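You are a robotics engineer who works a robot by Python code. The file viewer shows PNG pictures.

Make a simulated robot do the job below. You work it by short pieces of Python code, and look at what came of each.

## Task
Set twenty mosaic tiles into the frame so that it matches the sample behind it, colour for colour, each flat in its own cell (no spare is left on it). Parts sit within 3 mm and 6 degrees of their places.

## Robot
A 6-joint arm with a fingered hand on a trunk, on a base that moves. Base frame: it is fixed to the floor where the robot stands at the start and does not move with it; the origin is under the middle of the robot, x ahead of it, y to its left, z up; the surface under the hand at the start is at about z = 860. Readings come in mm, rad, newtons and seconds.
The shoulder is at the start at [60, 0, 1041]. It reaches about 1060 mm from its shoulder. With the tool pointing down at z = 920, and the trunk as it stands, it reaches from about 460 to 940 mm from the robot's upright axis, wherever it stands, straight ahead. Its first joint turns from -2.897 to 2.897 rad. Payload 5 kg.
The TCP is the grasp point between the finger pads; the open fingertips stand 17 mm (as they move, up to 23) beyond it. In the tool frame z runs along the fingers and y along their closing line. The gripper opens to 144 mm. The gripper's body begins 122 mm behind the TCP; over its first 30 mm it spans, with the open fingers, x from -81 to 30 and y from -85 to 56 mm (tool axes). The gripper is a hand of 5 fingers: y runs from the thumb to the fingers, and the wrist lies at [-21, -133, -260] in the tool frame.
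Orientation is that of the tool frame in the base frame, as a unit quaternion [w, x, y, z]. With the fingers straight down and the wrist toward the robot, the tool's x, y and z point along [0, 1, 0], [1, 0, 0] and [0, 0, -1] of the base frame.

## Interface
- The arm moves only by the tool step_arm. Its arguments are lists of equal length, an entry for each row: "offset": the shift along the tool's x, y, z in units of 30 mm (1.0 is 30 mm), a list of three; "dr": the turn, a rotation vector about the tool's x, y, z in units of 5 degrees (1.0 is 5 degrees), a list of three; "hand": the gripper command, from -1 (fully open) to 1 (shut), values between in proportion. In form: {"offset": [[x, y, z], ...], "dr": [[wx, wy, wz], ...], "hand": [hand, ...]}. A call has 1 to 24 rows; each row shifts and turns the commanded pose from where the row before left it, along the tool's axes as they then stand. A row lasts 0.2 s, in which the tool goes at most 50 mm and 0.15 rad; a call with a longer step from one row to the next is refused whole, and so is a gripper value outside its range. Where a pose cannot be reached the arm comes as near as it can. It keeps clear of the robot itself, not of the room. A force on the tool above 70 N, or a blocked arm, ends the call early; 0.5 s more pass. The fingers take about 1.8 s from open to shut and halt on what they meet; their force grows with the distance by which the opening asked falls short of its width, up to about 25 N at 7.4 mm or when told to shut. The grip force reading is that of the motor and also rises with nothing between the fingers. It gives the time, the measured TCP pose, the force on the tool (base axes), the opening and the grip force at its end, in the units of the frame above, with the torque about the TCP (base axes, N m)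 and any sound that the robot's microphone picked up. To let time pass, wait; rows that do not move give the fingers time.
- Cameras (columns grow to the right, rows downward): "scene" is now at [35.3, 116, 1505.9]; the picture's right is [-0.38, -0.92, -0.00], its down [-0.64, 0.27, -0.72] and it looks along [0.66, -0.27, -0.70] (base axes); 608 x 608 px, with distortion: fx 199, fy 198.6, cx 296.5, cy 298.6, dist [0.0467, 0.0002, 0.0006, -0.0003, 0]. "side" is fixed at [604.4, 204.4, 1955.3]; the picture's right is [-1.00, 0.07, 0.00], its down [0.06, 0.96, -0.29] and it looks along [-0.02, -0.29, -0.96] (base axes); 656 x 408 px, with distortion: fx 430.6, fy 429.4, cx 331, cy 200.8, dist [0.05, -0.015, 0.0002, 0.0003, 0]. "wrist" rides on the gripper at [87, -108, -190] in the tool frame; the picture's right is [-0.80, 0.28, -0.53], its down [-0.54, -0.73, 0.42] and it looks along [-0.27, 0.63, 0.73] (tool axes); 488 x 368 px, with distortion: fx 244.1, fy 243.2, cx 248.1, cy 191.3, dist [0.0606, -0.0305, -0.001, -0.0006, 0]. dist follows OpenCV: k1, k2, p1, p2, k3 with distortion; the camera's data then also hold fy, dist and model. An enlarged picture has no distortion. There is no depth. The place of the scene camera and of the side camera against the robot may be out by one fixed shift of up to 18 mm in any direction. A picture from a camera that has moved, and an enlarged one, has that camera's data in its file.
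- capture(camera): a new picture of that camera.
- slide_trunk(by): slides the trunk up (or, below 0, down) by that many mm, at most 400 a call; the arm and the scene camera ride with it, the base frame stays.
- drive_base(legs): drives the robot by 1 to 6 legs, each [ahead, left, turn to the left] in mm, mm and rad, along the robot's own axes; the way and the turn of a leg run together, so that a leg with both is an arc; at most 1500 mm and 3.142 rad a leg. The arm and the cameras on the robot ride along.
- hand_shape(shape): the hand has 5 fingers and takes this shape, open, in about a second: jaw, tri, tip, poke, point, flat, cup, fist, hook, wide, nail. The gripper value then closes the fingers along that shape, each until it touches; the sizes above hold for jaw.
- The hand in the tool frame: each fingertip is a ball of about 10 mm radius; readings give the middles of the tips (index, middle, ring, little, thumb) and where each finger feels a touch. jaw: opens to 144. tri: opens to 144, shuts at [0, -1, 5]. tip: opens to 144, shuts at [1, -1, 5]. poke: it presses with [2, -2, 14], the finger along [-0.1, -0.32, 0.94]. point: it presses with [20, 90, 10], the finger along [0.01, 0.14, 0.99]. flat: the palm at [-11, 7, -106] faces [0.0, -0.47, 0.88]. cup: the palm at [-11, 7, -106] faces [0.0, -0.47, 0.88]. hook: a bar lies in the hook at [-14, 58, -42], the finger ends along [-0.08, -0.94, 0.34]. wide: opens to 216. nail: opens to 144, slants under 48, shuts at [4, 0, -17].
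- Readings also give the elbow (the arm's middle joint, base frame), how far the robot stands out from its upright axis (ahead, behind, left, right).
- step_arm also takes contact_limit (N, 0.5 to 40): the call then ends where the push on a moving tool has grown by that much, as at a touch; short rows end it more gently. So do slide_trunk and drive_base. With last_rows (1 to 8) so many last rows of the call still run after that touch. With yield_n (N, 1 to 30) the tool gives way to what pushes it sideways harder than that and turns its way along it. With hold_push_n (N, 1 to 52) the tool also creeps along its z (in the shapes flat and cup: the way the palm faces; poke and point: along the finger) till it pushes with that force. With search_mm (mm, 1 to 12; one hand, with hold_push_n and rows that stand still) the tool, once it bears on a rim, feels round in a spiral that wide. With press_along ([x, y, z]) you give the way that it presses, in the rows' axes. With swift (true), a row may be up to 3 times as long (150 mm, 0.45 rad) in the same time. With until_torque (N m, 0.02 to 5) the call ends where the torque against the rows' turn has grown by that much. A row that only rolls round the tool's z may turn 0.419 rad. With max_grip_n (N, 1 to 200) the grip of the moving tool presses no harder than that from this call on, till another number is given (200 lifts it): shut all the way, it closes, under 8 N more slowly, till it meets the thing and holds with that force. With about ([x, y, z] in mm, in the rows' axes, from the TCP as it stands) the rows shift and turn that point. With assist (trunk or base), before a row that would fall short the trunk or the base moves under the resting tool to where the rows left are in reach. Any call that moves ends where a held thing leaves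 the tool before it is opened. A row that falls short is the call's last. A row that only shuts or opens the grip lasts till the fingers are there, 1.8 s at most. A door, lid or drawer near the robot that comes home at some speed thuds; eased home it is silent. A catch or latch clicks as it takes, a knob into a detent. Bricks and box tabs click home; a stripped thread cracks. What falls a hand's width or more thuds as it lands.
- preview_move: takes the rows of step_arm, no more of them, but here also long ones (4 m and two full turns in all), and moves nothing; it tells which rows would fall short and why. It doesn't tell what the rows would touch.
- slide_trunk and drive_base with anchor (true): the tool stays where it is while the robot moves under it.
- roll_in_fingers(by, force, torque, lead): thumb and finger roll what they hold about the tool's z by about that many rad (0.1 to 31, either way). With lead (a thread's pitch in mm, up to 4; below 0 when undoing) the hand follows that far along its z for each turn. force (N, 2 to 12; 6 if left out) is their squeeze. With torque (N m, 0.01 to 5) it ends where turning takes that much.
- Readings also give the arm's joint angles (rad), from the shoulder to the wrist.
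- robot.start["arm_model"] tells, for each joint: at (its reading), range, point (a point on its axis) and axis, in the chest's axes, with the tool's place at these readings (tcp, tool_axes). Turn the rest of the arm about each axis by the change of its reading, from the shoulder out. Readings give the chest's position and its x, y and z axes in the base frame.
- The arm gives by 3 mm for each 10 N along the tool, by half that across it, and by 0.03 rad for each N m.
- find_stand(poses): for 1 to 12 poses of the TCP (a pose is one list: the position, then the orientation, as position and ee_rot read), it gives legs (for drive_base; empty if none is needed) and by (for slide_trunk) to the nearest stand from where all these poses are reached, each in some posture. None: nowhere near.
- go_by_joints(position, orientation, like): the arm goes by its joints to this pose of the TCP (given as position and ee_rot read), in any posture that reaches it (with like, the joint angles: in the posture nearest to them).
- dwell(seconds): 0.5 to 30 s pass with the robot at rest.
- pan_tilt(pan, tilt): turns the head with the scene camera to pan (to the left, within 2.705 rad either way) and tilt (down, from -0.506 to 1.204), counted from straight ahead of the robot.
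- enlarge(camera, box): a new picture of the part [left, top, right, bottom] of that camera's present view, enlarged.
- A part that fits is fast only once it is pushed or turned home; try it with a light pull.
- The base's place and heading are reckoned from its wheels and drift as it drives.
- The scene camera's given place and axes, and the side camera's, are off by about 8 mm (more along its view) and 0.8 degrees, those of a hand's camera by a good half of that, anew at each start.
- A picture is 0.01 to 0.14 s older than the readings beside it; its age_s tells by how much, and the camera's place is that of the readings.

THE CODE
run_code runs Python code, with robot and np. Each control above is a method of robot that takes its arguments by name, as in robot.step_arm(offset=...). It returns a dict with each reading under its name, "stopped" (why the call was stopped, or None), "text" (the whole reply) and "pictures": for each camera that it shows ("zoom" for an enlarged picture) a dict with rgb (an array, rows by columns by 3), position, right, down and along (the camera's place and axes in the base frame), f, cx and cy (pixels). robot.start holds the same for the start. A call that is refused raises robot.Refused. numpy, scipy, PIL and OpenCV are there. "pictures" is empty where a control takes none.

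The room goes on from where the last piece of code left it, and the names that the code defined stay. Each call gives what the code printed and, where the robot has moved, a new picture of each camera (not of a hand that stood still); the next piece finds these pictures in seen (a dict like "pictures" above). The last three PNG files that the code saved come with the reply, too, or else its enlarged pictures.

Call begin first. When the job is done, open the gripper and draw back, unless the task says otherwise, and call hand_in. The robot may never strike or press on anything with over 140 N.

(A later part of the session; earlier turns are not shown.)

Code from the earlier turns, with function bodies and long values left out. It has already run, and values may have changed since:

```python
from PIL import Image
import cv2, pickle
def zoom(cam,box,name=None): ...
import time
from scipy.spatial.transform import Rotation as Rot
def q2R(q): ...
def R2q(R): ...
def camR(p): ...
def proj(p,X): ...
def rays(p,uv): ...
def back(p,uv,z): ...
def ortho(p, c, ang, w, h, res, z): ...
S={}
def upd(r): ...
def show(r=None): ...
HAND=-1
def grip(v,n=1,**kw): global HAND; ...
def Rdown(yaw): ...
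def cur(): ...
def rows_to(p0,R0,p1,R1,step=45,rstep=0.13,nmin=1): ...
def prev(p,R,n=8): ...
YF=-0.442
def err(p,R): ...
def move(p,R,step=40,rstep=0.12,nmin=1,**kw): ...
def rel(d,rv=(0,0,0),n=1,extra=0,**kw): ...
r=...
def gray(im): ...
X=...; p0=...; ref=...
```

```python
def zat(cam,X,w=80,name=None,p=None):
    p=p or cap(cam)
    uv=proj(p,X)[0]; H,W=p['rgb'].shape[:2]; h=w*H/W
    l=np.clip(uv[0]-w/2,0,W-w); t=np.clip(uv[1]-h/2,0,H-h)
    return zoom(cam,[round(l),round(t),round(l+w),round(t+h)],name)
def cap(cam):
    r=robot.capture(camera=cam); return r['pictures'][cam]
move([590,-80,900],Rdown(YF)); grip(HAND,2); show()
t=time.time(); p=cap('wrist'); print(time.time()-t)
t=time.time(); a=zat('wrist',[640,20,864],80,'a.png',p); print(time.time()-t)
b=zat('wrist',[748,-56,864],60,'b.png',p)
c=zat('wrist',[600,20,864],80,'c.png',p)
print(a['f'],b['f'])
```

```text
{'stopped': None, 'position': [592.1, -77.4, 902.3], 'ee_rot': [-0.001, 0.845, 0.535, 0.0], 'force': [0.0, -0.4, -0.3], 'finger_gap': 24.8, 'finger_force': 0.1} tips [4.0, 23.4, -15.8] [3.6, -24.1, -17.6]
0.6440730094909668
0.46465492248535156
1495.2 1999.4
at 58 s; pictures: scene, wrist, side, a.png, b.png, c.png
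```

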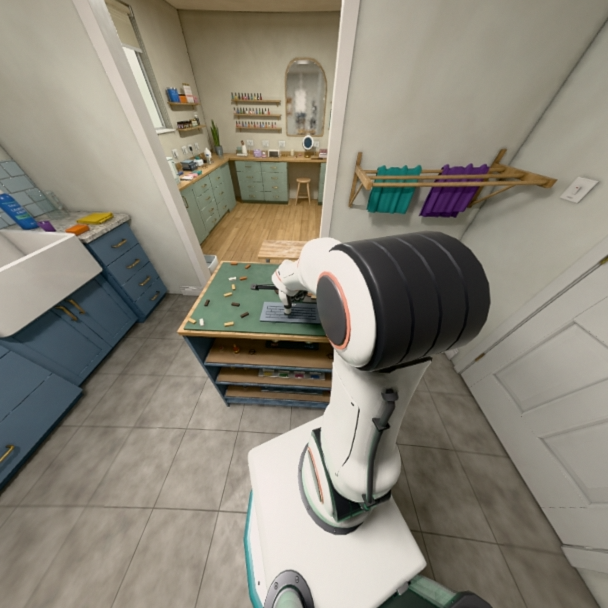

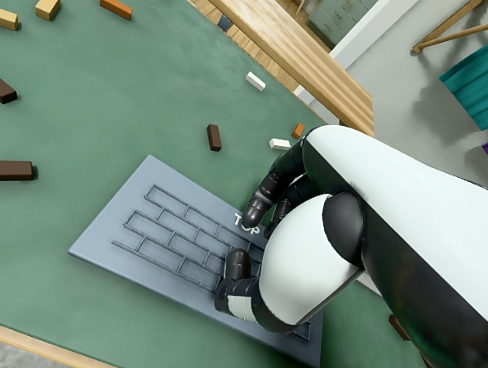

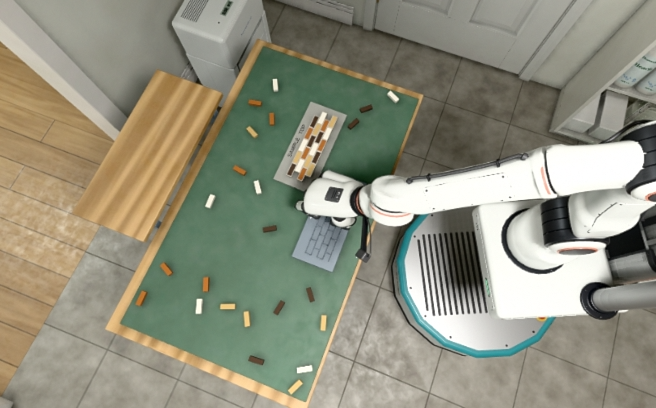

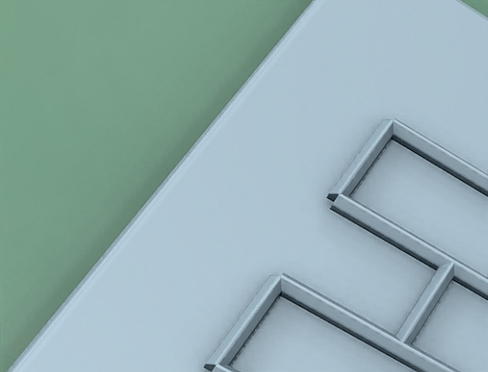

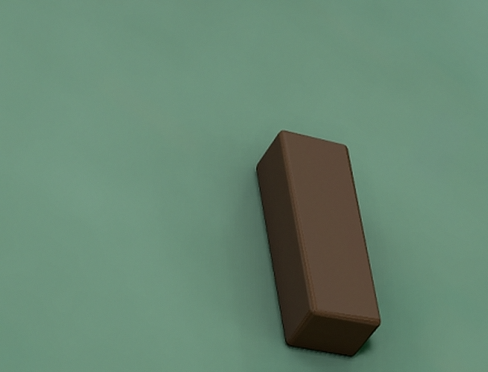

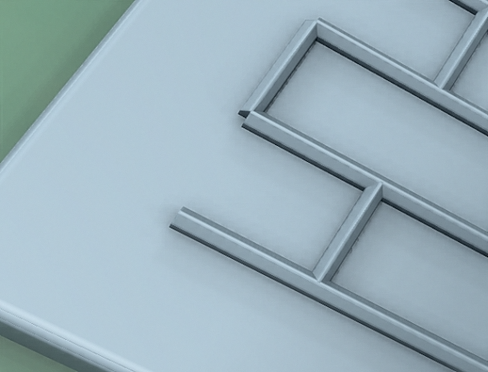

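```python
move([545,-175,905],Rdown(YF)); grip(HAND,2); show()
def shots(pts,w=82):
    p=cap('wrist'); return p,[zat('wrist',X,w,None,p) for X in pts]
def tiles_zoom(boxes): return [zoom('wrist',b) for b in boxes]
p=cap('wrist')
zs=tiles_zoom([[x,y,x+100,y+76] for x,y in [(20,110),(20,180),(110,150),(110,215),(170,200),(130,270)]])
def mosaic(zs,c,ang,w,h,res,z):
    acc=0;ws=0
    for q in zs:
        H,W=q['rgb'].shape[:2]
        wt=np.minimum.outer(np.minimum(np.arange(H),np.arange(H)[::-1]),np.minimum(np.arange(W),np.arange(W)[::-1])).astype(np.float32)
        o=ortho(q,c,ang,w,h,res,z).astype(np.float32); m=np.clip(ortho({**q,'rgb':wt},c,ang,w,h,res,z),0,None)**2
        acc=acc+o*m[...,None]; ws=ws+m
    return np.clip(acc/(ws[...,None]+1e-6),0,255).astype(np.uint8)
M=mosaic(zs,[588,-73],YF,280,130,0.2,866); Image.fromarray(M).save('a.png')
```

```text
{'stopped': None, 'position': [541.3, -176.4, 904.6], 'ee_rot': [0.001, 0.845, 0.535, -0.002], 'force': [-0.4, -1.1, -0.1], 'finger_gap': 24.8, 'finger_force': 0.0} tips [4.0, 23.4, -15.8] [3.6, -24.1, -17.6]
at 60 s; pictures: scene, wrist, side, a.png
```

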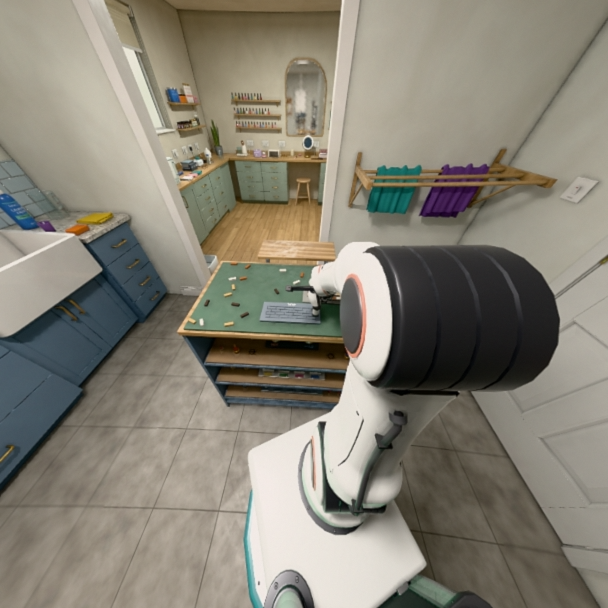

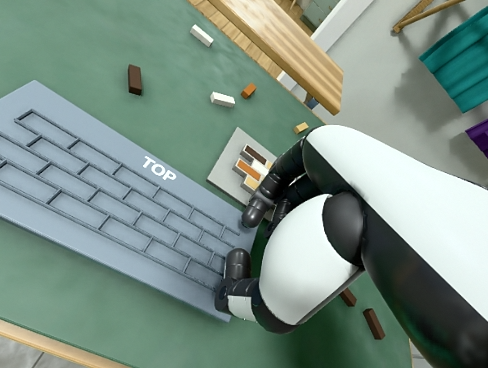

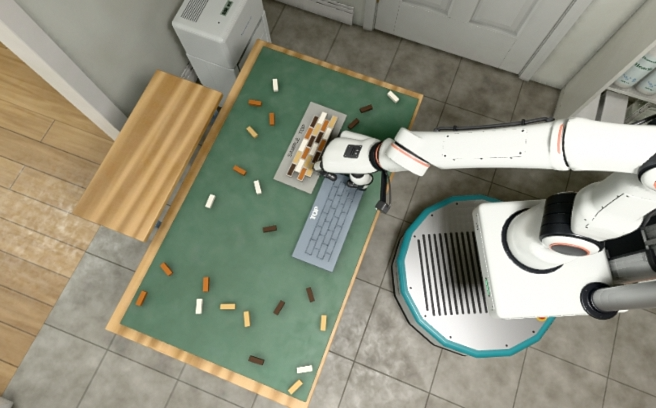

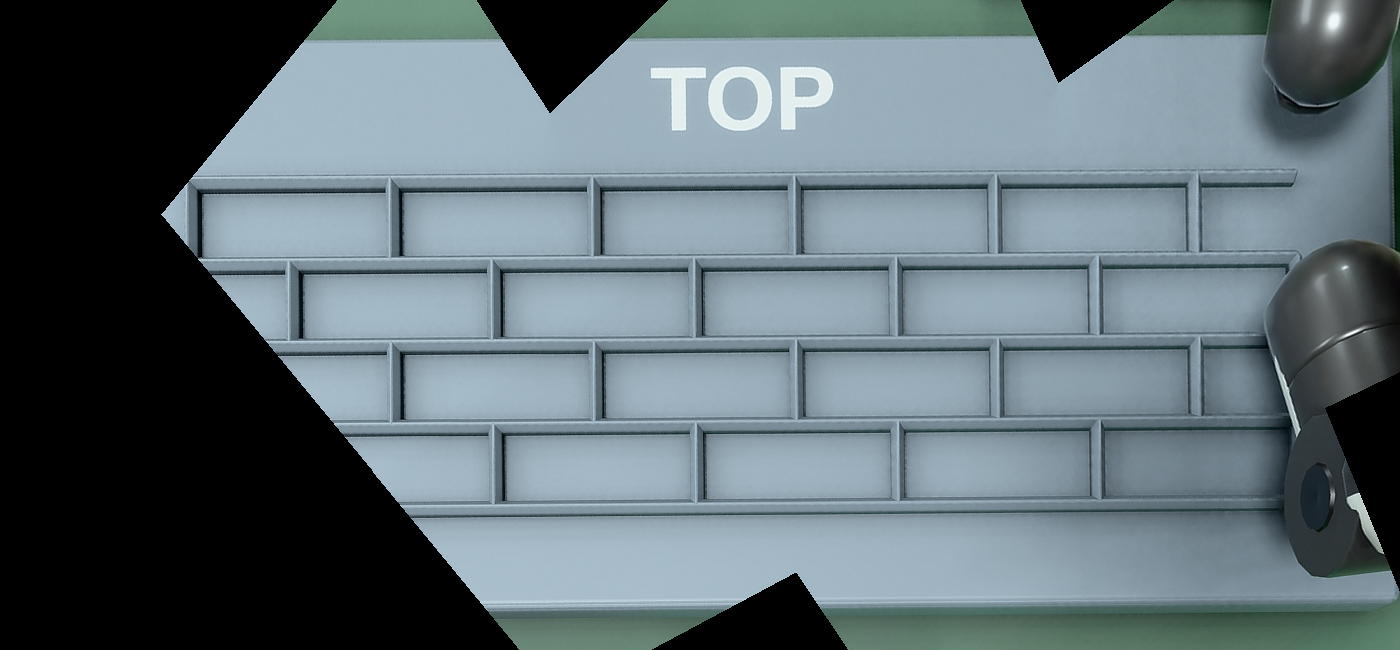

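```python
M2=mosaic(zs,[588,-73],YF,280,130,0.05,866)
a=M2[640:1200,1450:2500]; b=M2[640:1200,3700:4750]
Image.fromarray(np.vstack([a,b])).save('a.png')
g=gray(M2)
np.set_printoptions(linewidth=200,suppress=True)
print(g[1000:1110:2,2100:2300].mean(1).round())
print(g[980:1090:2,3700:3900].mean(1).round())
print(g[820:950,1510:1650:2].mean(0).round())
print(g[820:950,3920:4050:2].mean(0).round())
try:
    import matplotlib; print('mpl')
except Exception as e: print(e)
```

```text
[169. 168. 167. 167. 166. 166. 170. 174. 166. 140. 116. 117. 144. 177. 194. 191. 177. 166. 158. 149. 142. 140. 143. 144. 143. 143. 142. 142. 142. 141. 140. 140. 140. 135. 126. 117. 104.  86.  68.
  61.  66.  63.  43.  32.  66. 127. 160. 154. 141. 141. 144. 146. 148. 151. 153.]
[163. 163. 162. 161. 161. 160. 159. 159. 157. 157. 159. 164. 164. 150. 125. 109. 117. 143. 167. 177. 174. 166. 157. 148. 141. 136. 135. 137. 138. 138. 137. 137. 136. 135. 134. 134. 134. 132. 127.
 120. 109.  95.  78.  66.  64.  64.  53.  37.  43.  82. 131. 153. 147. 137. 135.]
[167. 167. 167. 167. 167. 167. 166. 166. 165. 164. 164. 163. 163. 162. 163. 160. 155. 156. 159. 157. 154. 167. 188. 190. 168. 148. 140. 131. 114. 102. 102. 106. 106. 105. 105. 104. 104. 103. 102.
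 105. 105.  93.  70.  40.  15.  13.  15.   6.  16.  63.  95.  90.  94. 121. 136. 136. 137. 141. 145. 147. 149. 150. 152. 153. 153. 154. 155. 155. 156. 157.]
[154. 154. 153. 152. 151. 150. 148. 147. 145. 143. 143. 149. 148. 128.  99.  89. 108. 135. 150. 153. 152. 151. 151. 153. 154. 154. 154. 155. 157. 165. 176. 181. 174. 157. 137. 114.  95.  86.  89.
  95.  94.  83.  75.  88. 118. 139. 140. 133. 131. 134. 136. 137. 139. 140. 142. 143. 144. 145. 146. 146. 146. 147. 148. 149. 149.]
No module named 'matplotlib'
at 60 s; pictures: a.png
```

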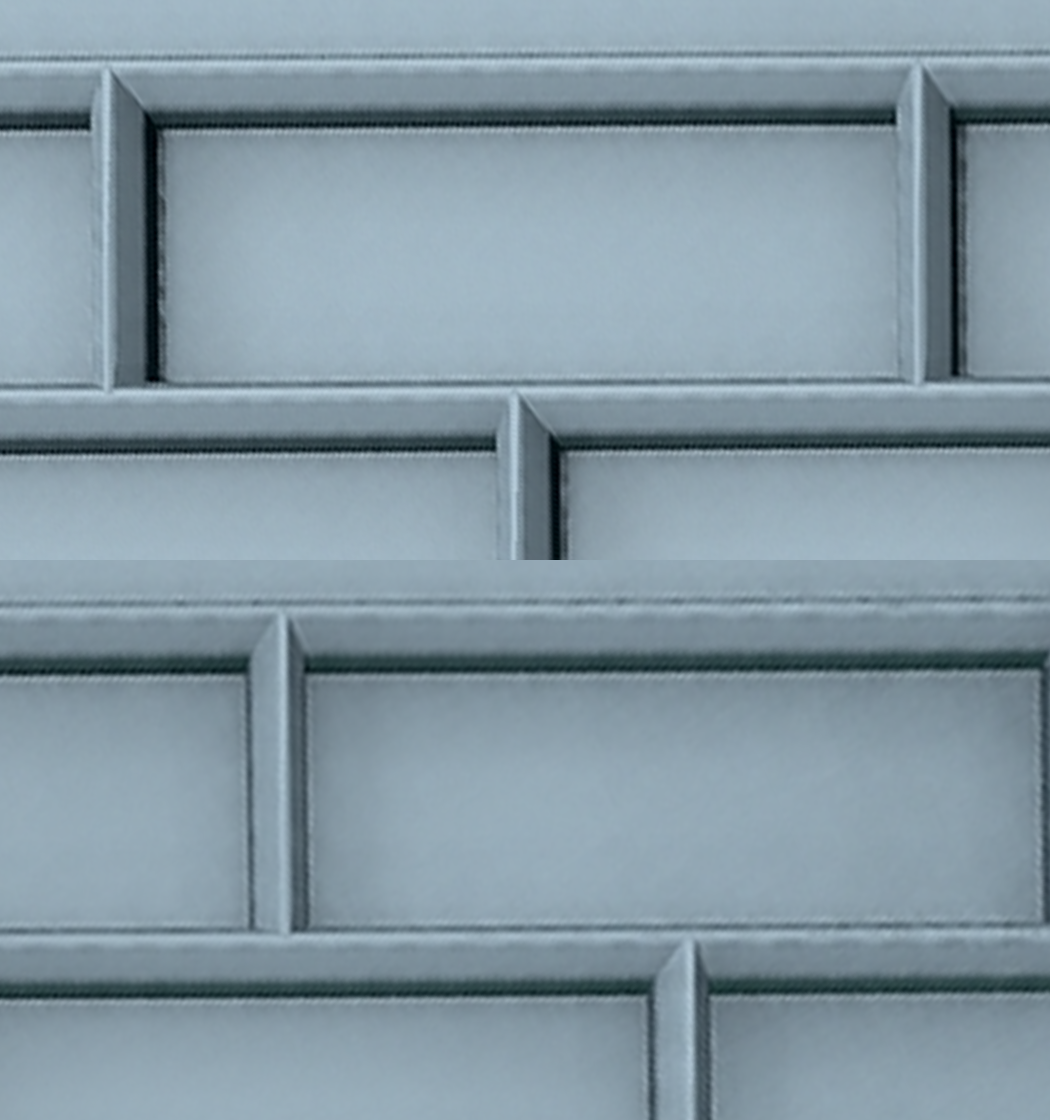

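```python
lib=r'''
import numpy as np, cv2
from scipy.optimize import least_squares
from scipy.ndimage import gaussian_filter1d, map_coordinates
PX,PY=40.0,16.0
def frame_axes(F):
    a=F[2]; return np.array([[np.sin(a),np.cos(a),0],[-np.cos(a),np.sin(a),0],[0,0,1.]])  # columns u,v,w
def f2w(F,P): return np.atleast_2d(P)@frame_axes(F).T+np.array([F[0],F[1],F[3]])
def w2f(F,P): return (np.atleast_2d(P)-np.array([F[0],F[1],F[3]]))@frame_axes(F)
def cell_uv(r,c): return np.array([(-2.25+c+0.5*(r%2))*PX,(1.5-r)*PY])
def rib_samples():
    out=[]
    for k in range(-2,3):
        for j in range(11):
            for o in (-4,4): out.append(((-2.5+0.5*j)*PX+o,k*PY,1))
    for r in range(4):
        for j in range(6):
            for o in (-3.2,2.0): out.append(((-2.75+j+0.5*(r%2))*PX,(1.5-r)*PY+o,0))
    return np.array(out)
def withpose(q,pos,R): return {**q,'position':np.array(pos,float),'right':R[:,0],'down':R[:,1],'along':R[:,2]}
def samp(q,X):
    sh=X.shape[:-1]; uv=proj(q,X.reshape(-1,3)).astype(np.float32)
    H,W=q['rgb'].shape[:2]
    ok=((uv[:,0]>1)&(uv[:,0]<W-2)&(uv[:,1]>1)&(uv[:,1]<H-2)).reshape(sh)
    return samp_uv(q,uv).reshape(*sh,3),ok
def samp_uv(q,uv):
    if 'f32' not in q: q['f32']=q['rgb'].astype(np.float32)
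    sh=uv.shape[:-1]; uv=uv.reshape(-1,2).astype(np.float32); n=len(uv); m=(-n)%1000
    u2=np.vstack([uv,np.zeros((m,2),np.float32)]).reshape(-1,1000,2)
    return cv2.remap(q['f32'],u2[...,0].copy(),u2[...,1].copy(),cv2.INTER_LINEAR).reshape(-1,3)[:n].reshape(*sh,3)
def rib_profiles(zs,pos,R,F,half):
    Sm=rib_samples(); s=np.arange(-half,half+1e-6,0.1); t=np.linspace(-2.2,2.2,9); out=[]
    nrm=np.zeros((len(Sm),3)); nrm[np.arange(len(Sm)),Sm[:,2].astype(int)]=1; tan=nrm[:,[1,0,2]]
    C=np.c_[Sm[:,:2],np.zeros(len(Sm))]
    P=C[:,None,None]+s[None,:,None,None]*nrm[:,None,None]+t[None,None,:,None]*tan[:,None,None]
    Xw=f2w(F,P.reshape(-1,3)).reshape(P.shape)
    for q in zs:
        q2=withpose(q,pos,R); uv=proj(q2,f2w(F,C)); H,W=q['rgb'].shape[:2]
        idx=np.where((uv[:,0]>0)&(uv[:,0]<W)&(uv[:,1]>0)&(uv[:,1]<H))[0]
        if not len(idx): continue
        v,ok=samp(q2,Xw[idx])
        for i,vv,o in zip(idx,v,ok):
            if o.all(): out.append((i,vv))
    return Sm,C,nrm,s,out
def blue(vv):
    return ((vv[...,2]-vv[...,0])/(vv[...,2]+vv[...,0]+1)>0.045)&(vv[...,2]>vv[...,1]-2)&(vv.mean(-1)>62)
def coarse_frame(zs,pos,R,F,half=7):
    Sm,C,nrm,s,pr=rib_profiles(zs,pos,R,F,half); acc=np.zeros((2,len(s))); A=frame_axes(F); cam=w2f(F,pos)[0]
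    for i,vv in pr:
        g=vv.mean(-1).mean(1); b=blue(vv).mean(1); ax=int(Sm[i,2])
        e=np.abs(gaussian_filter1d(g,2.5,order=1))*(gaussian_filter1d(b,8)>0.6); e=gaussian_filter1d(np.minimum(e,6),12)
        sh=(cam[ax]-C[i,ax])/cam[2]*1.6
        acc[ax]+=np.interp(s+sh,s,e)
    d=np.array([s[acc[0].argmax()],s[acc[1].argmax()],0]); return pos-A@d
def ridge_meas(zs,pos,R,F,win):
    Sm,C,nrm,s,pr=rib_profiles(zs,pos,R,F,win+1.5); M=[]
    for i,vv in pr:
        g=vv.mean(-1).mean(1); sc=-gaussian_filter1d(g,3.0,order=2)
        # a true ridge is brighter than both flanks
        g1=gaussian_filter1d(g,1.0); fl=np.maximum(np.roll(g1,6),np.roll(g1,-6)); sc2=g1-fl
        m=np.abs(s)<=win; j=np.argmax(np.where(m,sc2,-1e9))
        if sc2[j]<5: continue
        j=j-2+np.argmax(g1[j-2:j+3]); den=g1[j-1]-2*g1[j]+g1[j+1]
        if den>=0: continue
        if blue(vv[j-4:j+5]).mean()<0.85: continue
        o=s[j]+0.1*np.clip(0.5*(g1[j-1]-g1[j+1])/den,-1,1)
        X=f2w(F,C[i]+o*nrm[i])[0]; M.append((*(R.T@(X-pos)),C[i,int(Sm[i,2])],Sm[i,2],i))
    return np.array(M)
def ridge_res(M,pos,R,F):
    d=M[:,:3]@R.T; X=pos+d*((F[3]-pos[2])/d[:,2])[:,None]; P=w2f(F,X)
    return P[np.arange(len(M)),M[:,4].astype(int)]-M[:,3]
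def fit_cam(zs,pos0,R0,F,sp=20,sr=0.05,coarse=True,wins=(1.6,1.0,0.6,0.5),start=None):
    pos=coarse_frame(zs,pos0,R0,F) if coarse else pos0.copy(); R=R0
    if start is not None: pos,R=start
    x=np.r_[pos-pos0,Rot.from_matrix(R@R0.T).as_rotvec()]
    for k,win in enumerate(wins):
        M=ridge_meas(zs,pos,R,F,win)
        if len(M)<8: return pos,R,dict(n=len(M),rms=9,M=M)
        w=np.ones(len(M))
        for it in range(5):
            f=lambda x:np.r_[w*ridge_res(M,pos0+x[:3],Rot.from_rotvec(x[3:]).as_matrix()@R0,F)/0.1,x[:3]/sp,x[3:]/sr]
            sol=least_squares(f,x,x_scale=[1,1,1,.005,.005,.005]); x=sol.x
            pos=pos0+x[:3]; R=Rot.from_rotvec(x[3:]).as_matrix()@R0
            e=ridge_res(M,pos,R,F); c=max(0.12,win*0.5*0.6**it); w=1/np.sqrt(1+(e/c)**2)**1.5
    inl=np.abs(e)<0.25
    return pos,R,dict(n=int(inl.sum()),nu=int((inl&(M[:,4]==0)).sum()),tot=len(M),rms=float(np.sqrt(np.mean(e[inl]**2))),M=M,e=e,cov=np.linalg.inv(sol.jac.T@sol.jac))
def draw_frame(q,pos,R,F,img=None):
    im=q['rgb'].copy() if img is None else img; q2=withpose(q,pos,R)
    for u,v,a in rib_samples():
        t=np.array([1.5,0,0]) if a else np.array([0,1.5,0]); uv=proj(q2,f2w(F,[np.array([u,v,0])-t,np.array([u,v,0])+t]))
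        if np.abs(uv).max()<3000: cv2.line(im,tuple(int(k) for k in (uv[0]*16).round()),tuple(int(k) for k in (uv[1]*16).round()),(255,0,0),1,cv2.LINE_AA,4)
    return im
def grid(ims,nc=2):
    ims=list(ims)
    while len(ims)%nc: ims.append(np.zeros_like(ims[0]))
    return np.vstack([np.hstack(ims[i:i+nc]) for i in range(0,len(ims),nc)])
def save(im,name): Image.fromarray(im).save(name)
'''
exec(lib)
# first guess of the frame from the mosaic: grid centre at px (745,336)
up=np.array([np.cos(YF),np.sin(YF)]); rt=np.array([np.sin(YF),-np.cos(YF)])
c=np.array([588,-73])+(745-700)*0.2*rt+(325-336)*0.2*up
F=np.array([c[0],c[1],YF+0.006,866.]); print(F)
t=time.time(); pos,R,inf=fit_cam(zs,zs[0]['position'],camR(zs[0]),F); print(time.time()-t,pos-zs[0]['position'],Rot.from_matrix(R@camR(zs[0]).T).as_rotvec(),inf['n'],inf['tot'],inf['rms'],np.sqrt(np.diag(inf['cov'])))
save(grid([draw_frame(q,pos,R,F) for q in zs],3),'a.png')
```

```text
[582.16169142 -80.19403592  -0.436      866.        ]
0.5908715724945068 [ 8.23744592 -2.00824894  0.42100091] [ 0.00727224  0.02916801 -0.00336526] 165 174 0.10382880570274818 [0.34621091 0.34486664 0.2109069  0.00126317 0.00151307 0.00063772]
at 60 s; pictures: a.png
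```

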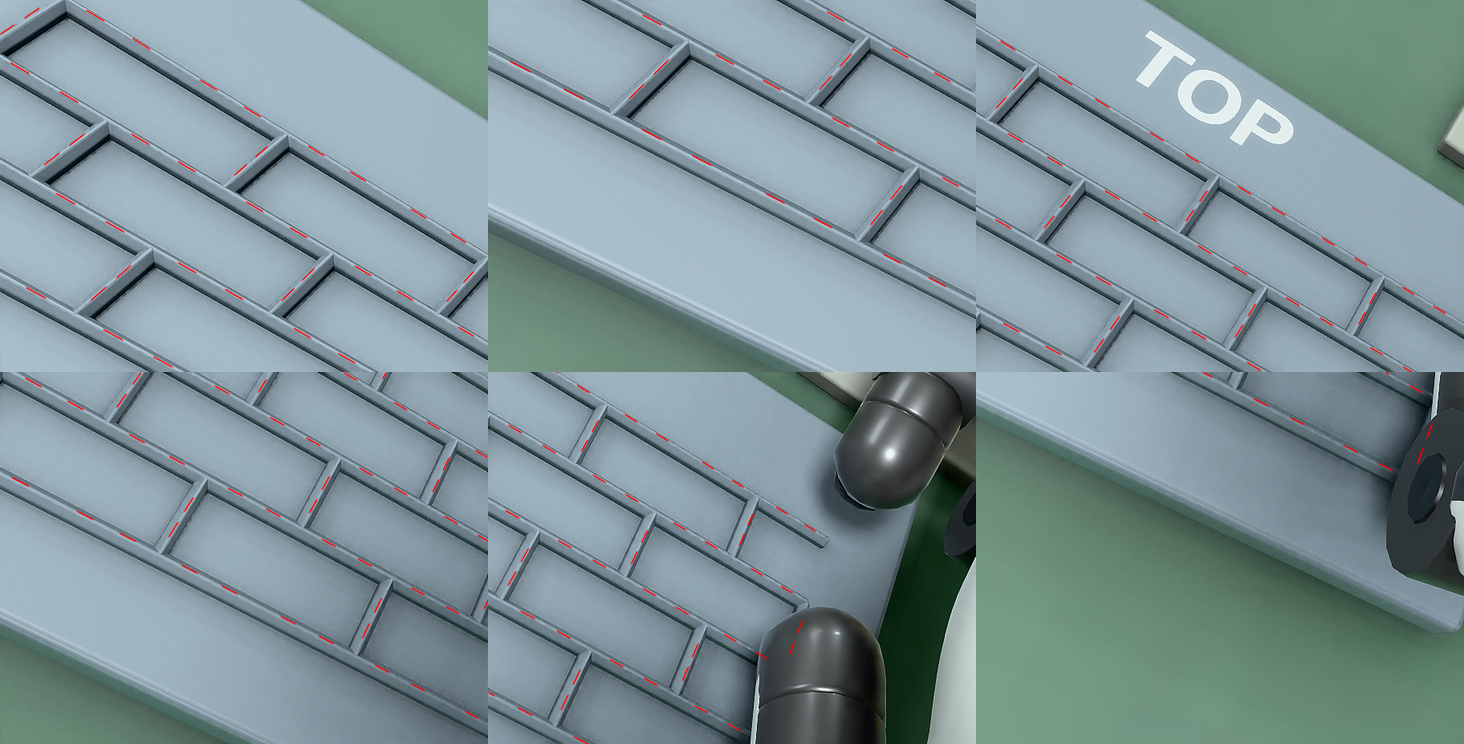

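```python
pos0=zs[0]['position']; R0=camR(zs[0])
print(coarse_frame(zs,pos0,R0,F)-pos0)
M=ridge_meas(zs,pos0,R0,F,2.2); e=ridge_res(M,pos0,R0,F); Sm=rib_samples()
for a in (0,1):
    for val in np.unique(M[M[:,4]==a,3]):
        m=(M[:,4]==a)&(M[:,3]==val); o=np.argsort(Sm[M[m,5].astype(int),1-a]); print(a,val,e[m][o].round(2))
```

```text
[ 1.74593903 -0.04119357  0.        ]
0 -110.0 [-1.74]
0 -90.0 [-1.43 -1.39]
0 -70.0 [-1.07 -1.03 -1.13 -1.09]
0 -50.0 [-0.7  -0.66 -0.81 -0.78]
0 -30.0 [-0.46 -0.42 -0.6  -0.58 -0.55]
0 -10.0 [-0.16 -0.11 -0.31 -0.26]
0 10.0 [-0.03  0.01  0.01 -0.15 -0.13]
0 30.0 [0.28 0.33 0.1  0.14]
0 50.0 [0.37 0.36 0.41 0.41 0.21 0.18 0.2  0.25]
0 70.0 [0.51 0.5  0.64 0.66 0.41 0.4  0.45 0.45]
0 90.0 [0.54 0.6  0.33 0.41]
1 -32.0 [-1.53 -1.52 -1.49 -1.48 -1.46 -1.44 -1.42 -1.4  -1.4  -1.38 -1.35 -1.32 -1.28 -1.27 -1.26 -1.23 -1.25 -1.27 -1.26]
1 -16.0 [-1.01 -0.98 -1.01 -1.   -0.98 -0.97 -0.91 -0.9  -0.96 -0.93 -0.92 -0.88 -0.87 -0.83 -0.82 -0.81 -0.8  -0.78 -0.77 -0.76 -0.75 -0.73]
1 0.0 [-0.54 -0.53 -0.51 -0.5  -0.49 -0.53 -0.53 -0.49 -0.47 -0.46 -0.43 -0.42 -0.46 -0.45 -0.44 -0.43 -0.41 -0.41 -0.4  -0.39 -0.38 -0.36 -0.34]
1 16.0 [-0.08 -0.07 -0.06 -0.06 -0.05 -0.04 -0.03 -0.06 -0.06 -0.04 -0.04 -0.02 -0.02 -0.   -0.05  0.01 -0.04  0.04 -0.04 -0.03 -0.03 -0.02 -0.    0.01  0.01  0.02]
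1 32.0 [0.37 0.37 0.36 0.37 0.37 0.37 0.38 0.38 0.33 0.34 0.33 0.35 0.35 0.36 0.37 0.37 0.38 0.4  0.34 0.39 0.33 0.36 0.34 0.3  0.35]
at 60 s; pictures: none, as the robot has not moved
```

```python
PX,PY=40.4,16.4
F[:2]+=-0.3*up*-1*0 -1.0*0
def handmask_ok(uv):  # wrist picture region not hidden by the hand
    x,y=uv[:,0],uv[:,1]
    return (x>3)&(y>3)&(y<365)&(x<485)&((x<215)|((y<175)&(x<280))|(y<120)|((x<240)&(y<245)))
def frame_shots(maxn=5,w=96,p=None,pts=None):
    p=p or cap('wrist'); Sm=rib_samples() if pts is None else pts; uv=proj(p,f2w(F,np.c_[Sm[:,:2],np.zeros(len(Sm))])); uv=uv[handmask_ok(uv)]; h=int(w*368/488); zs=[]
    while len(uv)>3 and len(zs)<maxn:
        best=None
        for l in range(0,488-w,6):
            for t in range(0,368-h,6):
                m=(uv[:,0]>l+4)&(uv[:,0]<l+w-4)&(uv[:,1]>t+4)&(uv[:,1]<t+h-4)
                if best is None or m.sum()>best[0]: best=(m.sum(),l,t,m)
        if best[0]<4: break
        zs.append(zoom('wrist',[best[1],best[2],best[1]+w,best[2]+h])); uv=uv[~best[3]]
    return p,zs
views=[]
rng=np.random.default_rng(0)
poses=[]
for yaw in [-0.44,-0.1,0.3,0.7,0.3,-0.44,-0.8,-1.2,-0.8,-0.44]:
    for k in range(2):
        R=Rdown(yaw); z=[905,960][k]+rng.uniform(0,15)
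        tgt=np.array([F[0],F[1],0])+rng.uniform(-20,20,3)*[1,1,0]
        o=R@np.array([-85+rng.uniform(-10,10),-15-20*k,0]); poses.append((np.array([tgt[0]+o[0],tgt[1]+o[1],z]),R))
t=time.time()
for P,R in poses[:10]:
    pv=prev(P,R,4)
    if 'every row' not in pv['text']: print('skip',P,pv['text'][:150]); continue
    move(P,R); grip(HAND,2); p,z_=frame_shots(); views.append(dict(zs=z_,tcp=cur(),cmd=(P,R),j=S['joint angles']))
    pos,Rc,inf=fit_cam(z_,p['position'],camR(p),F)
    print(P.round(),err(P,R)[0].round(1),len(z_),(pos-p['position']).round(1),(camR(p).T@Rot.from_matrix(Rc@camR(p).T).as_rotvec()).round(4),inf['n'],inf.get('tot'),round(inf['rms'],3),S['joint angles'])
print(time.time()-t)
save(grid([draw_frame(q,pos,Rc,F) for q in z_],3),'a.png')
```

```text
[ 526. -163.  915.] [-1.   0.2  0.5] 5 [0.9 3.  1.7] [-0.0058  0.0078 -0.0028] 240 240 0.037 [0.361, -0.08, 0.0, 2.318, -0.246, 0.295, 0.161]
[ 522. -125.  974.] [0.2 1.6 2.3] 4 [1.5 4.4 4.7] [-0.006   0.0063 -0.0026] 259 261 0.036 [0.262, -0.211, 0.0, 2.283, -0.386, 0.51, 0.239]
[ 539. -144.  917.] [-1.4 -0.8 -1.7] 4 [-0.2  1.7  0.8] [-0.0028  0.0045  0.0009] 188 188 0.036 [0.414, -0.04, 0.0, 2.264, 0.482, 0.401, -0.909]
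[ 553. -161.  963.] [ 0.9 -0.5 -0.5] 4 [2.3 0.3 3. ] [-0.0037  0.0019 -0.0002] 228 228 0.038 [0.443, -0.045, 0.0, 2.143, 0.319, 0.553, -0.834]
[ 577. -157.  905.] [-2.7 -0.4  0.8] 4 [ 0.3 -3.  -0.4] [-0.0003  0.0025  0.0019] 146 146 0.035 [0.501, 0.178, 0.0, 2.046, 0.679, 0.71, -1.634]
[ 593. -150.  966.] [0.6 0.3 1.1] 3 [ 3.8 -3.1  1.9] [-0.001  -0.0001  0.0024] 159 159 0.038 [0.469, 0.119, 0.0, 1.95, 0.482, 0.819, -1.442]
[ 621. -169.  915.] [ 1.8 -0.3 -1.3] 4 [-9.6  4.5 -1.5] [0.0019 0.0113 0.0014] 94 94 0.013 [0.525, 0.391, 0.0, 1.717, 0.475, 1.117, -1.969]
[ 611. -154.  965.] [0.3 0.4 0.5] 4 [ 4.2 -7.2  1.5] [0.0038 0.0017 0.0054] 170 171 0.05 [0.508, 0.297, 0.0, 1.721, 0.412, 1.171, -1.902]
[ 586. -164.  914.] [ 0.1 -1.9  0.3] 4 [ 2.7 -2.3 -0.9] [0.0006 0.0009 0.0015] 194 194 0.04 [0.501, 0.192, 0.0, 1.997, 0.62, 0.738, -1.585]
[ 561. -160.  973.] [-0.   2.3 -1.1] 3 [ 1.3 -3.9  2.6] [-0.0017  0.0017  0.0024] 178 178 0.035 [0.525, 0.056, 0.0, 2.002, 0.478, 0.869, -1.503]
37.76383900642395
at 75 s; pictures: scene, wrist, side, a.png
```

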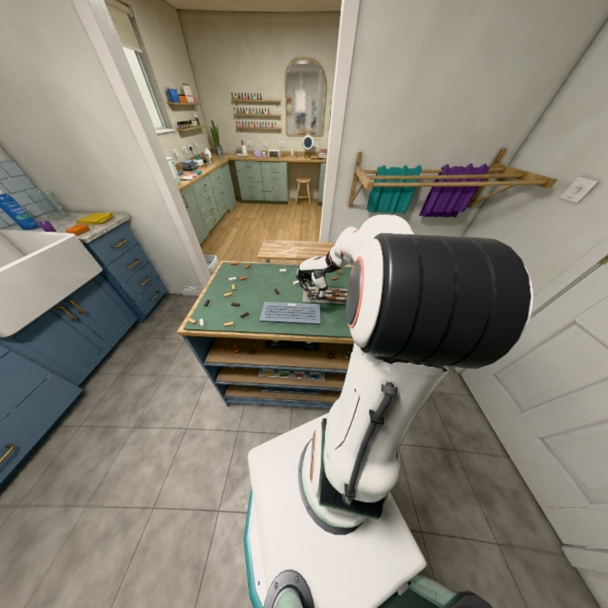

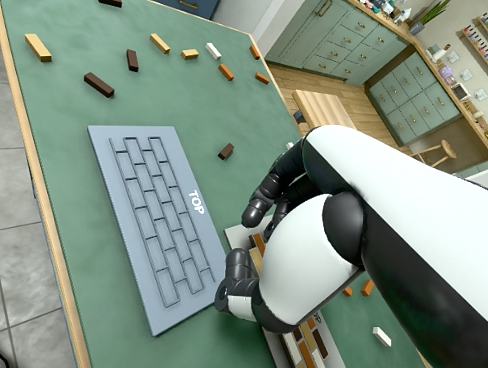

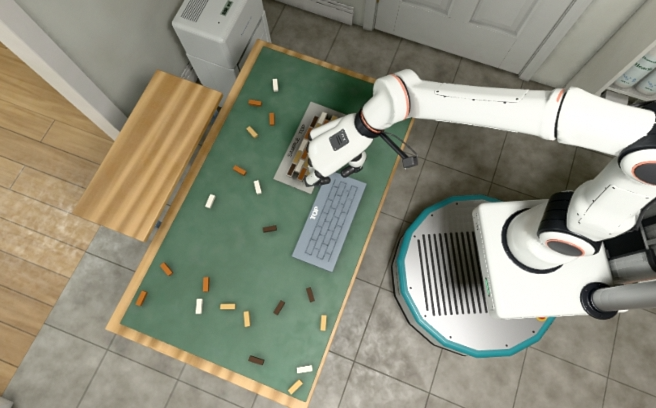

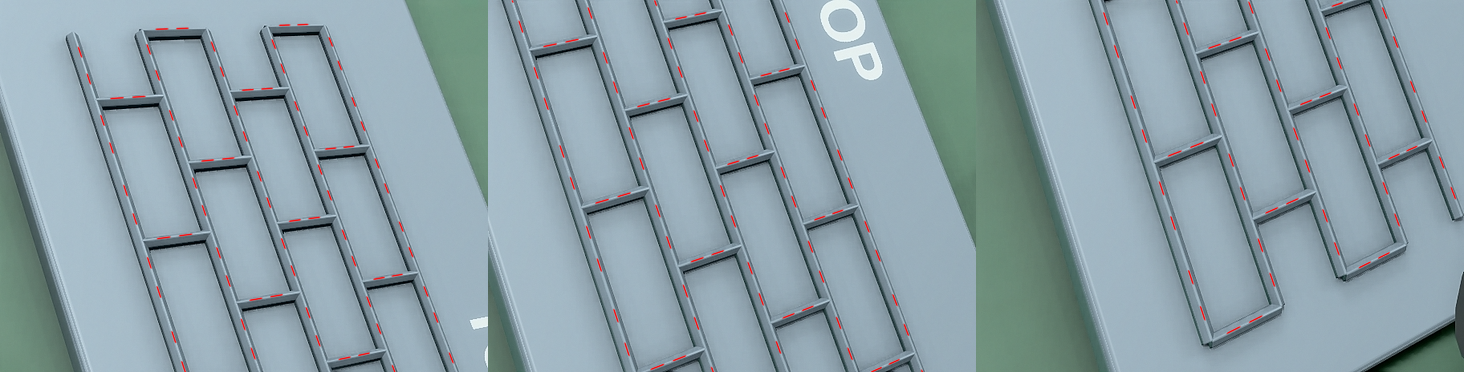

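```python
move([560,-130,1000],Rdown(YF)); print(S['joint angles'])
r=upd(robot.slide_trunk(by=-150,anchor=True)); print(r['text'])
```

```text
[0.244, -0.129, 0.0, 2.136, -0.393, 0.59, 0.227]
clock: 80.0
position: [560.9, -129.2, 999.2]
ee_rot: [-0.001, 0.845, 0.534, 0.001]
force: [0.1, -0.3, 0.0]
torque: [-0.01, -0.01, -0.01]
finger_gap: 24.9
finger_force: 0.1
shape: nail
fingertips: [[4.0, 23.4, -15.8], [-11.7, -5.1, -66.1], [-35.2, -9.8, -77.8], [-50.9, -12.1, -88.5], [3.6, -24.1, -17.6]]
joint angles: [0.244, -0.194, 0.0, 1.826, -0.428, 1.03, -0.016]
elbow: [32.1, 6.4, 1245.4]
trunk travel left (down, up): [-300.0, 290.0]
robot x, y, heading: [-1.2, 3.8, -0.006]
stands out: [641.0, 319.0, 319.0, 319.0]
chest position: [0.5, -0.5, 890.2]
chest axes: [[1.0, 0.0, -0.0005], [0.0, 1.0, -0.0002], [0.0005, 0.0002, 1.0]]
head pan, tilt: [-0.391, 0.768]
at 80 s; pictures: scene, wrist, side
```

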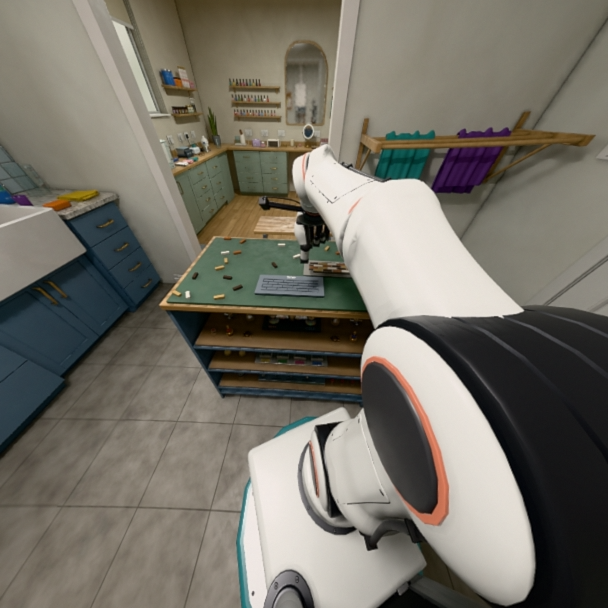

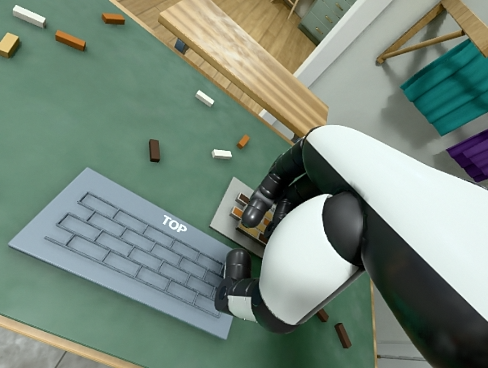

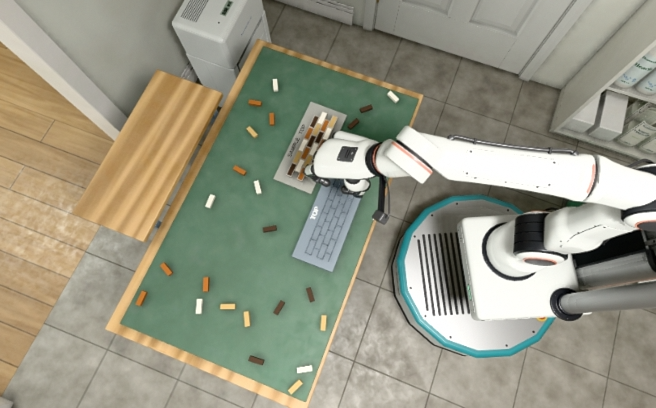

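```python
t=time.time()
extra=[]
for yaw,tx,ty in [(-0.44,0.2,0),(-0.44,-0.2,0),(-0.44,0,0.25),(-0.44,0,-0.2),(-0.1,0,0),(0.3,0,0),(-0.44,0,0),(-0.44,0,0)]:
    R=Rdown(yaw)@Rot.from_rotvec([tx,ty,0]).as_matrix()
    tgt=np.array([F[0],F[1],0]); o=Rdown(yaw)@np.array([-75+rng.uniform(-10,10),-20,0]); extra.append((np.array([tgt[0]+o[0],tgt[1]+o[1],935 if tx or ty else 905]),R))
for P,R in poses[10:]+extra:
    pv=prev(P,R,4)
    if 'every row' not in pv['text']: print('skip',P,pv['text'][:150]); continue
    move(P,R); grip(HAND,2); p,z_=frame_shots(); views.append(dict(zs=z_,tcp=cur(),cmd=(P,R),j=S['joint angles']))
    pos,Rc,inf=fit_cam(z_,p['position'],camR(p),F)
    print(P.round(),err(P,R)[0].round(1),len(z_),(pos-p['position']).round(1),(camR(p).T@Rot.from_matrix(Rc@camR(p).T).as_rotvec()).round(4),inf['n'],inf.get('tot'),round(inf['rms'],3),S['joint angles'])
print(time.time()-t)
```

```text
[ 521. -139.  917.] [1.2 1.1 1.4] 5 [0.5 3.4 0.2] [-0.0061  0.0062 -0.0042] 215 215 0.034 [0.298, -0.283, 0.0, 2.107, -0.347, 0.794, 0.017]
[ 508. -138.  962.] [-1.9  0.2 -0.4] 4 [0.6 4.7 3.2] [-0.0064  0.0066 -0.0024] 258 258 0.035 [0.307, -0.33, 0.0, 2.035, -0.354, 0.923, -0.066]
[ 496. -148.  911.] [ 1.4 -1.4 -2.2] 5 [1.8 5.7 1. ] [-0.0055  0.0094 -0.0044] 197 197 0.035 [0.199, -0.318, 0.0, 2.145, -0.738, 0.956, 0.595]
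[ 479. -102.  970.] [-0.4 -0.3  1.3] 4 [1. 8. 4.] [-0.0053  0.0094 -0.0039] 255 259 0.047 [0.07, -0.393, 0.0, 2.068, -0.82, 1.196, 0.571]
[515. -99. 914.] [ 0.1 -0.3 -0.8] 5 [ 6.1  9.3 -0.5] [-0.0063  0.0163 -0.0077] 170 178 0.056 [-0.044, -0.164, 0.0, 2.002, -1.059, 1.374, 1.08]
[494. -59. 966.] [-1.3  0.8  1.9] 3 [ 6.1 11.5  2.5] [-0.0049  0.0153 -0.0033] 157 169 0.057 [-0.15, -0.227, 0.0, 1.939, -1.115, 1.58, 1.019]
[ 509. -129.  916.] [ 1.5 -0.6 -0.3] 4 [3.4 7.4 0.2] [-0.0059  0.0096 -0.0022] 180 182 0.036 [0.14, -0.29, 0.0, 2.11, -0.777, 1.0, 0.642]
[509. -94. 971.] [ 0.7 -1.6  3.2] 3 [4.1 8.7 3.2] [-0.0079  0.0103 -0.0049] 192 202 0.048 [0.038, -0.318, 0.0, 2.011, -0.834, 1.183, 0.613]
[ 555. -161.  919.] [-0.6  0.8 -1.6] 5 [4.3 1.3 1. ] [-0.0076  0.0055 -0.0037] 209 209 0.04 [0.332, -0.171, 0.0, 1.995, -0.305, 0.785, -0.037]
[ 503. -117.  974.] [ 1.1  0.1 -2.4] 3 [1.2 6.1 4.3] [-0.0052  0.009  -0.0026] 234 236 0.048 [0.246, -0.363, 0.0, 2.025, -0.428, 0.993, -0.003]
[ 532. -140.  935.] [-1.4  2.9 -0.1] 5 [7.2 2.9 1.7] [-0.0103  0.0035 -0.0029] 236 238 0.041 [0.312, -0.105, 0.0, 1.843, -0.375, 1.131, -0.154]
[ 530. -144.  935.] [ 0.5 -2.3  0.7] 5 [-2.2  6.7  0.2] [-0.0067  0.0063 -0.0025] 199 201 0.042 [0.279, -0.393, 0.0, 2.229, -0.398, 0.555, 0.194]
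[ 535. -134.  935.] [-1.3  0.7  0.7] 3 [-0.7  0.1  1.6] [-0.0056  0.0066  0.001 ] 172 172 0.032 [0.454, -0.262, 0.0, 2.075, 0.117, 0.808, -0.326]
[ 536. -132.  935.] [ 1.  -0.4 -0.7] 5 [ 4.3 10.3 -0.4] [-0.0051  0.0084 -0.0037] 191 201 0.056 [0.127, -0.222, 0.0, 2.009, -0.733, 0.96, 0.223]
[ 554. -157.  905.] [-0.4  0.2 -0.4] 4 [ 1.2  0.5 -0.2] [-0.0034  0.004  -0.0005] 175 175 0.044 [0.431, -0.134, 0.0, 1.998, 0.11, 0.796, -0.717]
[ 585. -157.  905.] [-0.2 -0.2  0.5] 4 [-0.4 -0.9 -2.3] [0.0013 0.0106 0.0015] 45 45 0.047 [0.487, 0.038, 0.0, 1.815, 0.295, 1.035, -1.342]
[ 532. -141.  905.] [ 0.1  0.2 -0.3] 5 [1.3 4.3 0.2] [-0.0067  0.0068 -0.0033] 225 225 0.036 [0.297, -0.248, 0.0, 2.107, -0.328, 0.744, 0.028]
[ 536. -132.  905.] [-1.1 -0.4  0.1] 5 [3.2 4.7 0. ] [-0.0061  0.0076 -0.0015] 209 209 0.037 [0.264, -0.237, 0.0, 2.096, -0.375, 0.759, 0.087]
68.43429279327393
at 109 s; pictures: scene, wrist, side, 352_zoom.png, 353_zoom.png, 354_zoom.png
```

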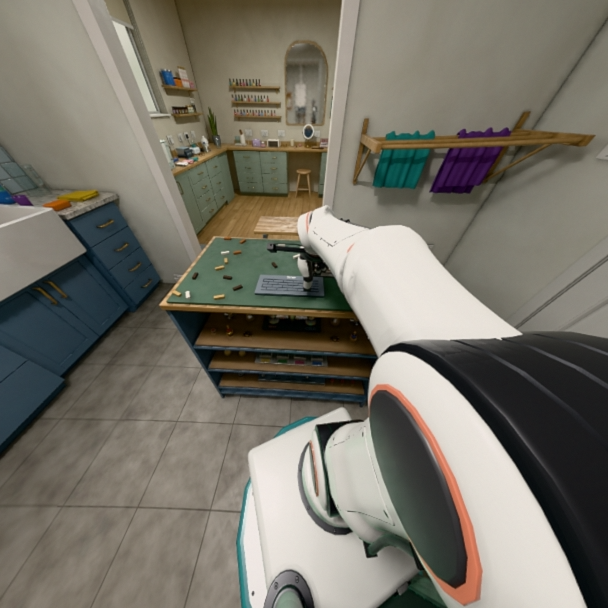

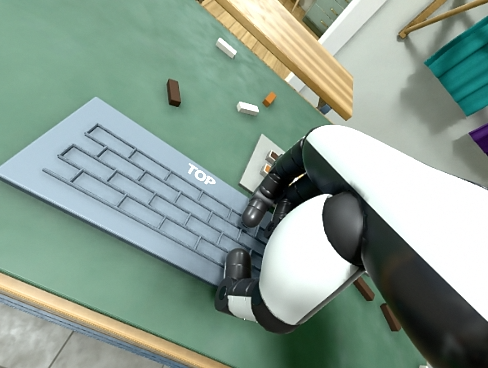

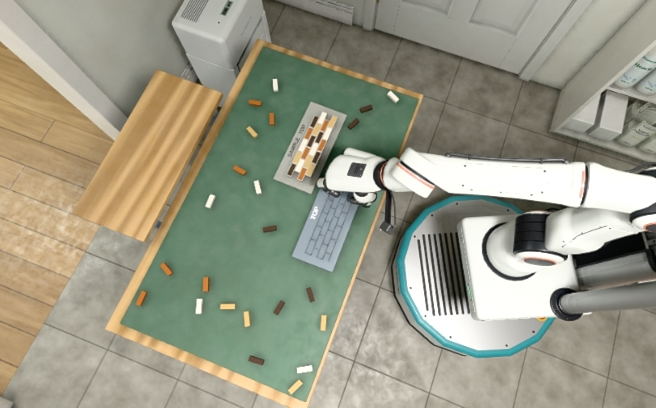

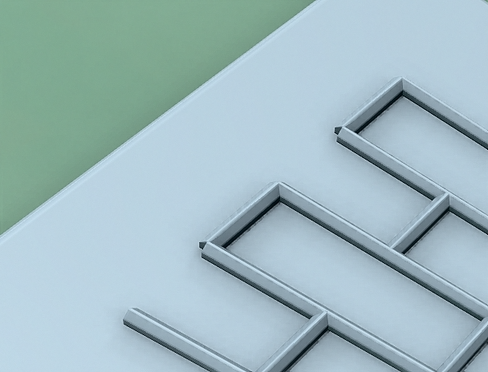

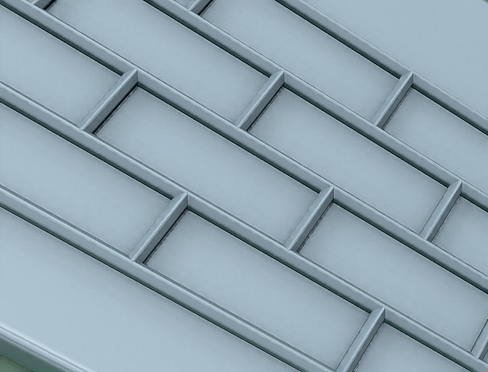

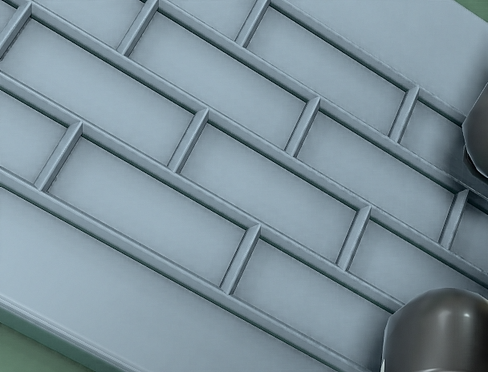

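```python
for v in views:
    q=v['zs'][0]; v['fit']=fit_cam(v['zs'],q['position'],camR(q),F)
tm=np.array([v['tcp'][1].T@(v['zs'][0]['position']-v['tcp'][0]) for v in views]); print(tm.mean(0),tm.std(0))
Rm=Rot.from_matrix([v['tcp'][1].T@camR(v['zs'][0]) for v in views]); RM0=Rm.mean().as_matrix(); print(RM0,(Rm*Rm.mean().inv()).as_rotvec().std(0))
TM0=tm.mean(0)
def tool_est(tcp,q):
    R2=camR(q)@RM0.T; p2=q['position']-R2@TM0
    R=Rot.from_matrix([tcp[1],R2]).mean().as_matrix(); return (tcp[0]+p2)/2,R
good=[v for v in views if v['fit'][2]['n']>120]
F0=F.copy()
def resid(x,ret=False):
    Fn=np.r_[x[:4]]; tM=TM0+x[4:7]; RM=Rot.from_rotvec(x[7:10]).as_matrix()@RM0; s=1+x[10]; Tl=Rot.from_rotvec([x[11],x[12],0]).as_matrix(); out=[]
    for v in good:
        pos,Rc,inf=v['fit']; pf=w2f(F0,pos)[0]*s; Rf=frame_axes(F0).T@Rc
        pw=Tl@frame_axes(Fn)@pf+[Fn[0],Fn[1],Fn[3]]; Rw=Tl@frame_axes(Fn)@Rf
        Rt=Rw@RM.T; pt=pw-Rt@tM; pe,Re=tool_est(v['tcp'],v['zs'][0])
        out.append(np.r_[pt-pe,Rot.from_matrix(Rt@Re.T).as_rotvec()])
    out=np.array(out)
    if ret: return out
    return np.r_[(out/[.6,.6,.6,.0015,.0015,.0015]).ravel(),x[4:7]/5,x[7:10]/0.01,x[10]/0.02,x[11:13]/0.003]
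sol=least_squares(resid,np.r_[F0,np.zeros(9)],loss='soft_l1'); print(sol.x.round(4)); print(np.sqrt(np.diag(np.linalg.inv(sol.jac.T@sol.jac))).round(4)); o=resid(sol.x,True); print((o*[1,1,1,1e3,1e3,1e3]).round(1)); print(o.std(0))
```

```text
[  86.34834373 -108.04121489 -190.91940776] [1.01565458 0.89250492 0.89660486]
[[-0.79624303 -0.54268696 -0.26737222]
 [ 0.28391713 -0.72546623  0.62696875]
 [-0.53421728  0.42330794  0.73172555]] [0.00175515 0.00125775 0.00148458]
[574.1472 -81.961   -0.4338 888.1063  -1.8506  -2.1984  -7.7325  -0.0096  -0.0067   0.0018  -0.0554  -0.0037  -0.0105]
[0.3198 0.3379 0.0036 1.6685 0.5969 0.6844 1.8689 0.0008 0.0008 0.0036 0.0041 0.0008 0.0008]
[[-0.3  0.2  0.7 -0.9 -0.7  0.8]
 [-0.4 -0.1  1.   0.7 -1.5  0.7]
 [-0.7  0.4 -0.3  0.5 -0.2  0.4]
 [ 0.5 -0.1 -0.5  1.  -0.9  1.8]
 [-0.8 -0.5 -0.1 -0.8 -1.8  0.6]
 [-0.1 -0.2 -0.5  0.9  2.5  1.7]
 [-0.  -0.6 -0.5  0.3  0.1  2. ]
 [ 0.9  0.1 -0.2  0.1 -1.3  2.2]
 [ 0.2  0.1 -0.8 -1.   0.5 -0.4]
 [ 0.1 -0.5  0.2  0.3  0.8  1.1]
 [-0.5  0.1  0.1  0.2 -0.1 -1.4]
 [ 0.4 -0.1  0.2 -0.5 -0.1 -0.9]
 [-0.5 -0.2 -0.1  0.9 -0.2  0.1]
 [-0.4 -0.2  0.  -0.9  2.8 -1.7]
 [-0.5  0.  -0.  -0.5 -0.3 -1.7]
 [ 0.2  0.3 -0.   1.2 -1.6 -0.9]
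 [ 0.2 -0.1  0.3 -0.4  0.7 -0.9]
 [ 0.2 -0.8  0.5  0.2  2.6 -0.4]
 [ 0.5  0.1  0.4 -2.3 -0.2 -0.2]
 [-0.   1.4 -0.3  2.6  4.7 -1.4]
 [ 0.   0.5  0.2  1.1  0.3  0.6]
 [-0.4  0.3  0.2  1.1 -0.5  1.4]
 [ 0.2  0.7 -0.3 -1.   0.4 -2.4]
 [ 0.2  0.1  0.2 -0.7 -0.7  0.4]
 [ 0.2  0.   0.  -0.5  0.6 -0.4]
 [ 0.6 -0.3  0.1 -0.8 -0.4 -0.7]]
[0.41559655 0.43386323 0.38545281 0.00099186 0.00147147 0.00123217]
at 109 s; pictures: none, as the robot has not moved
```

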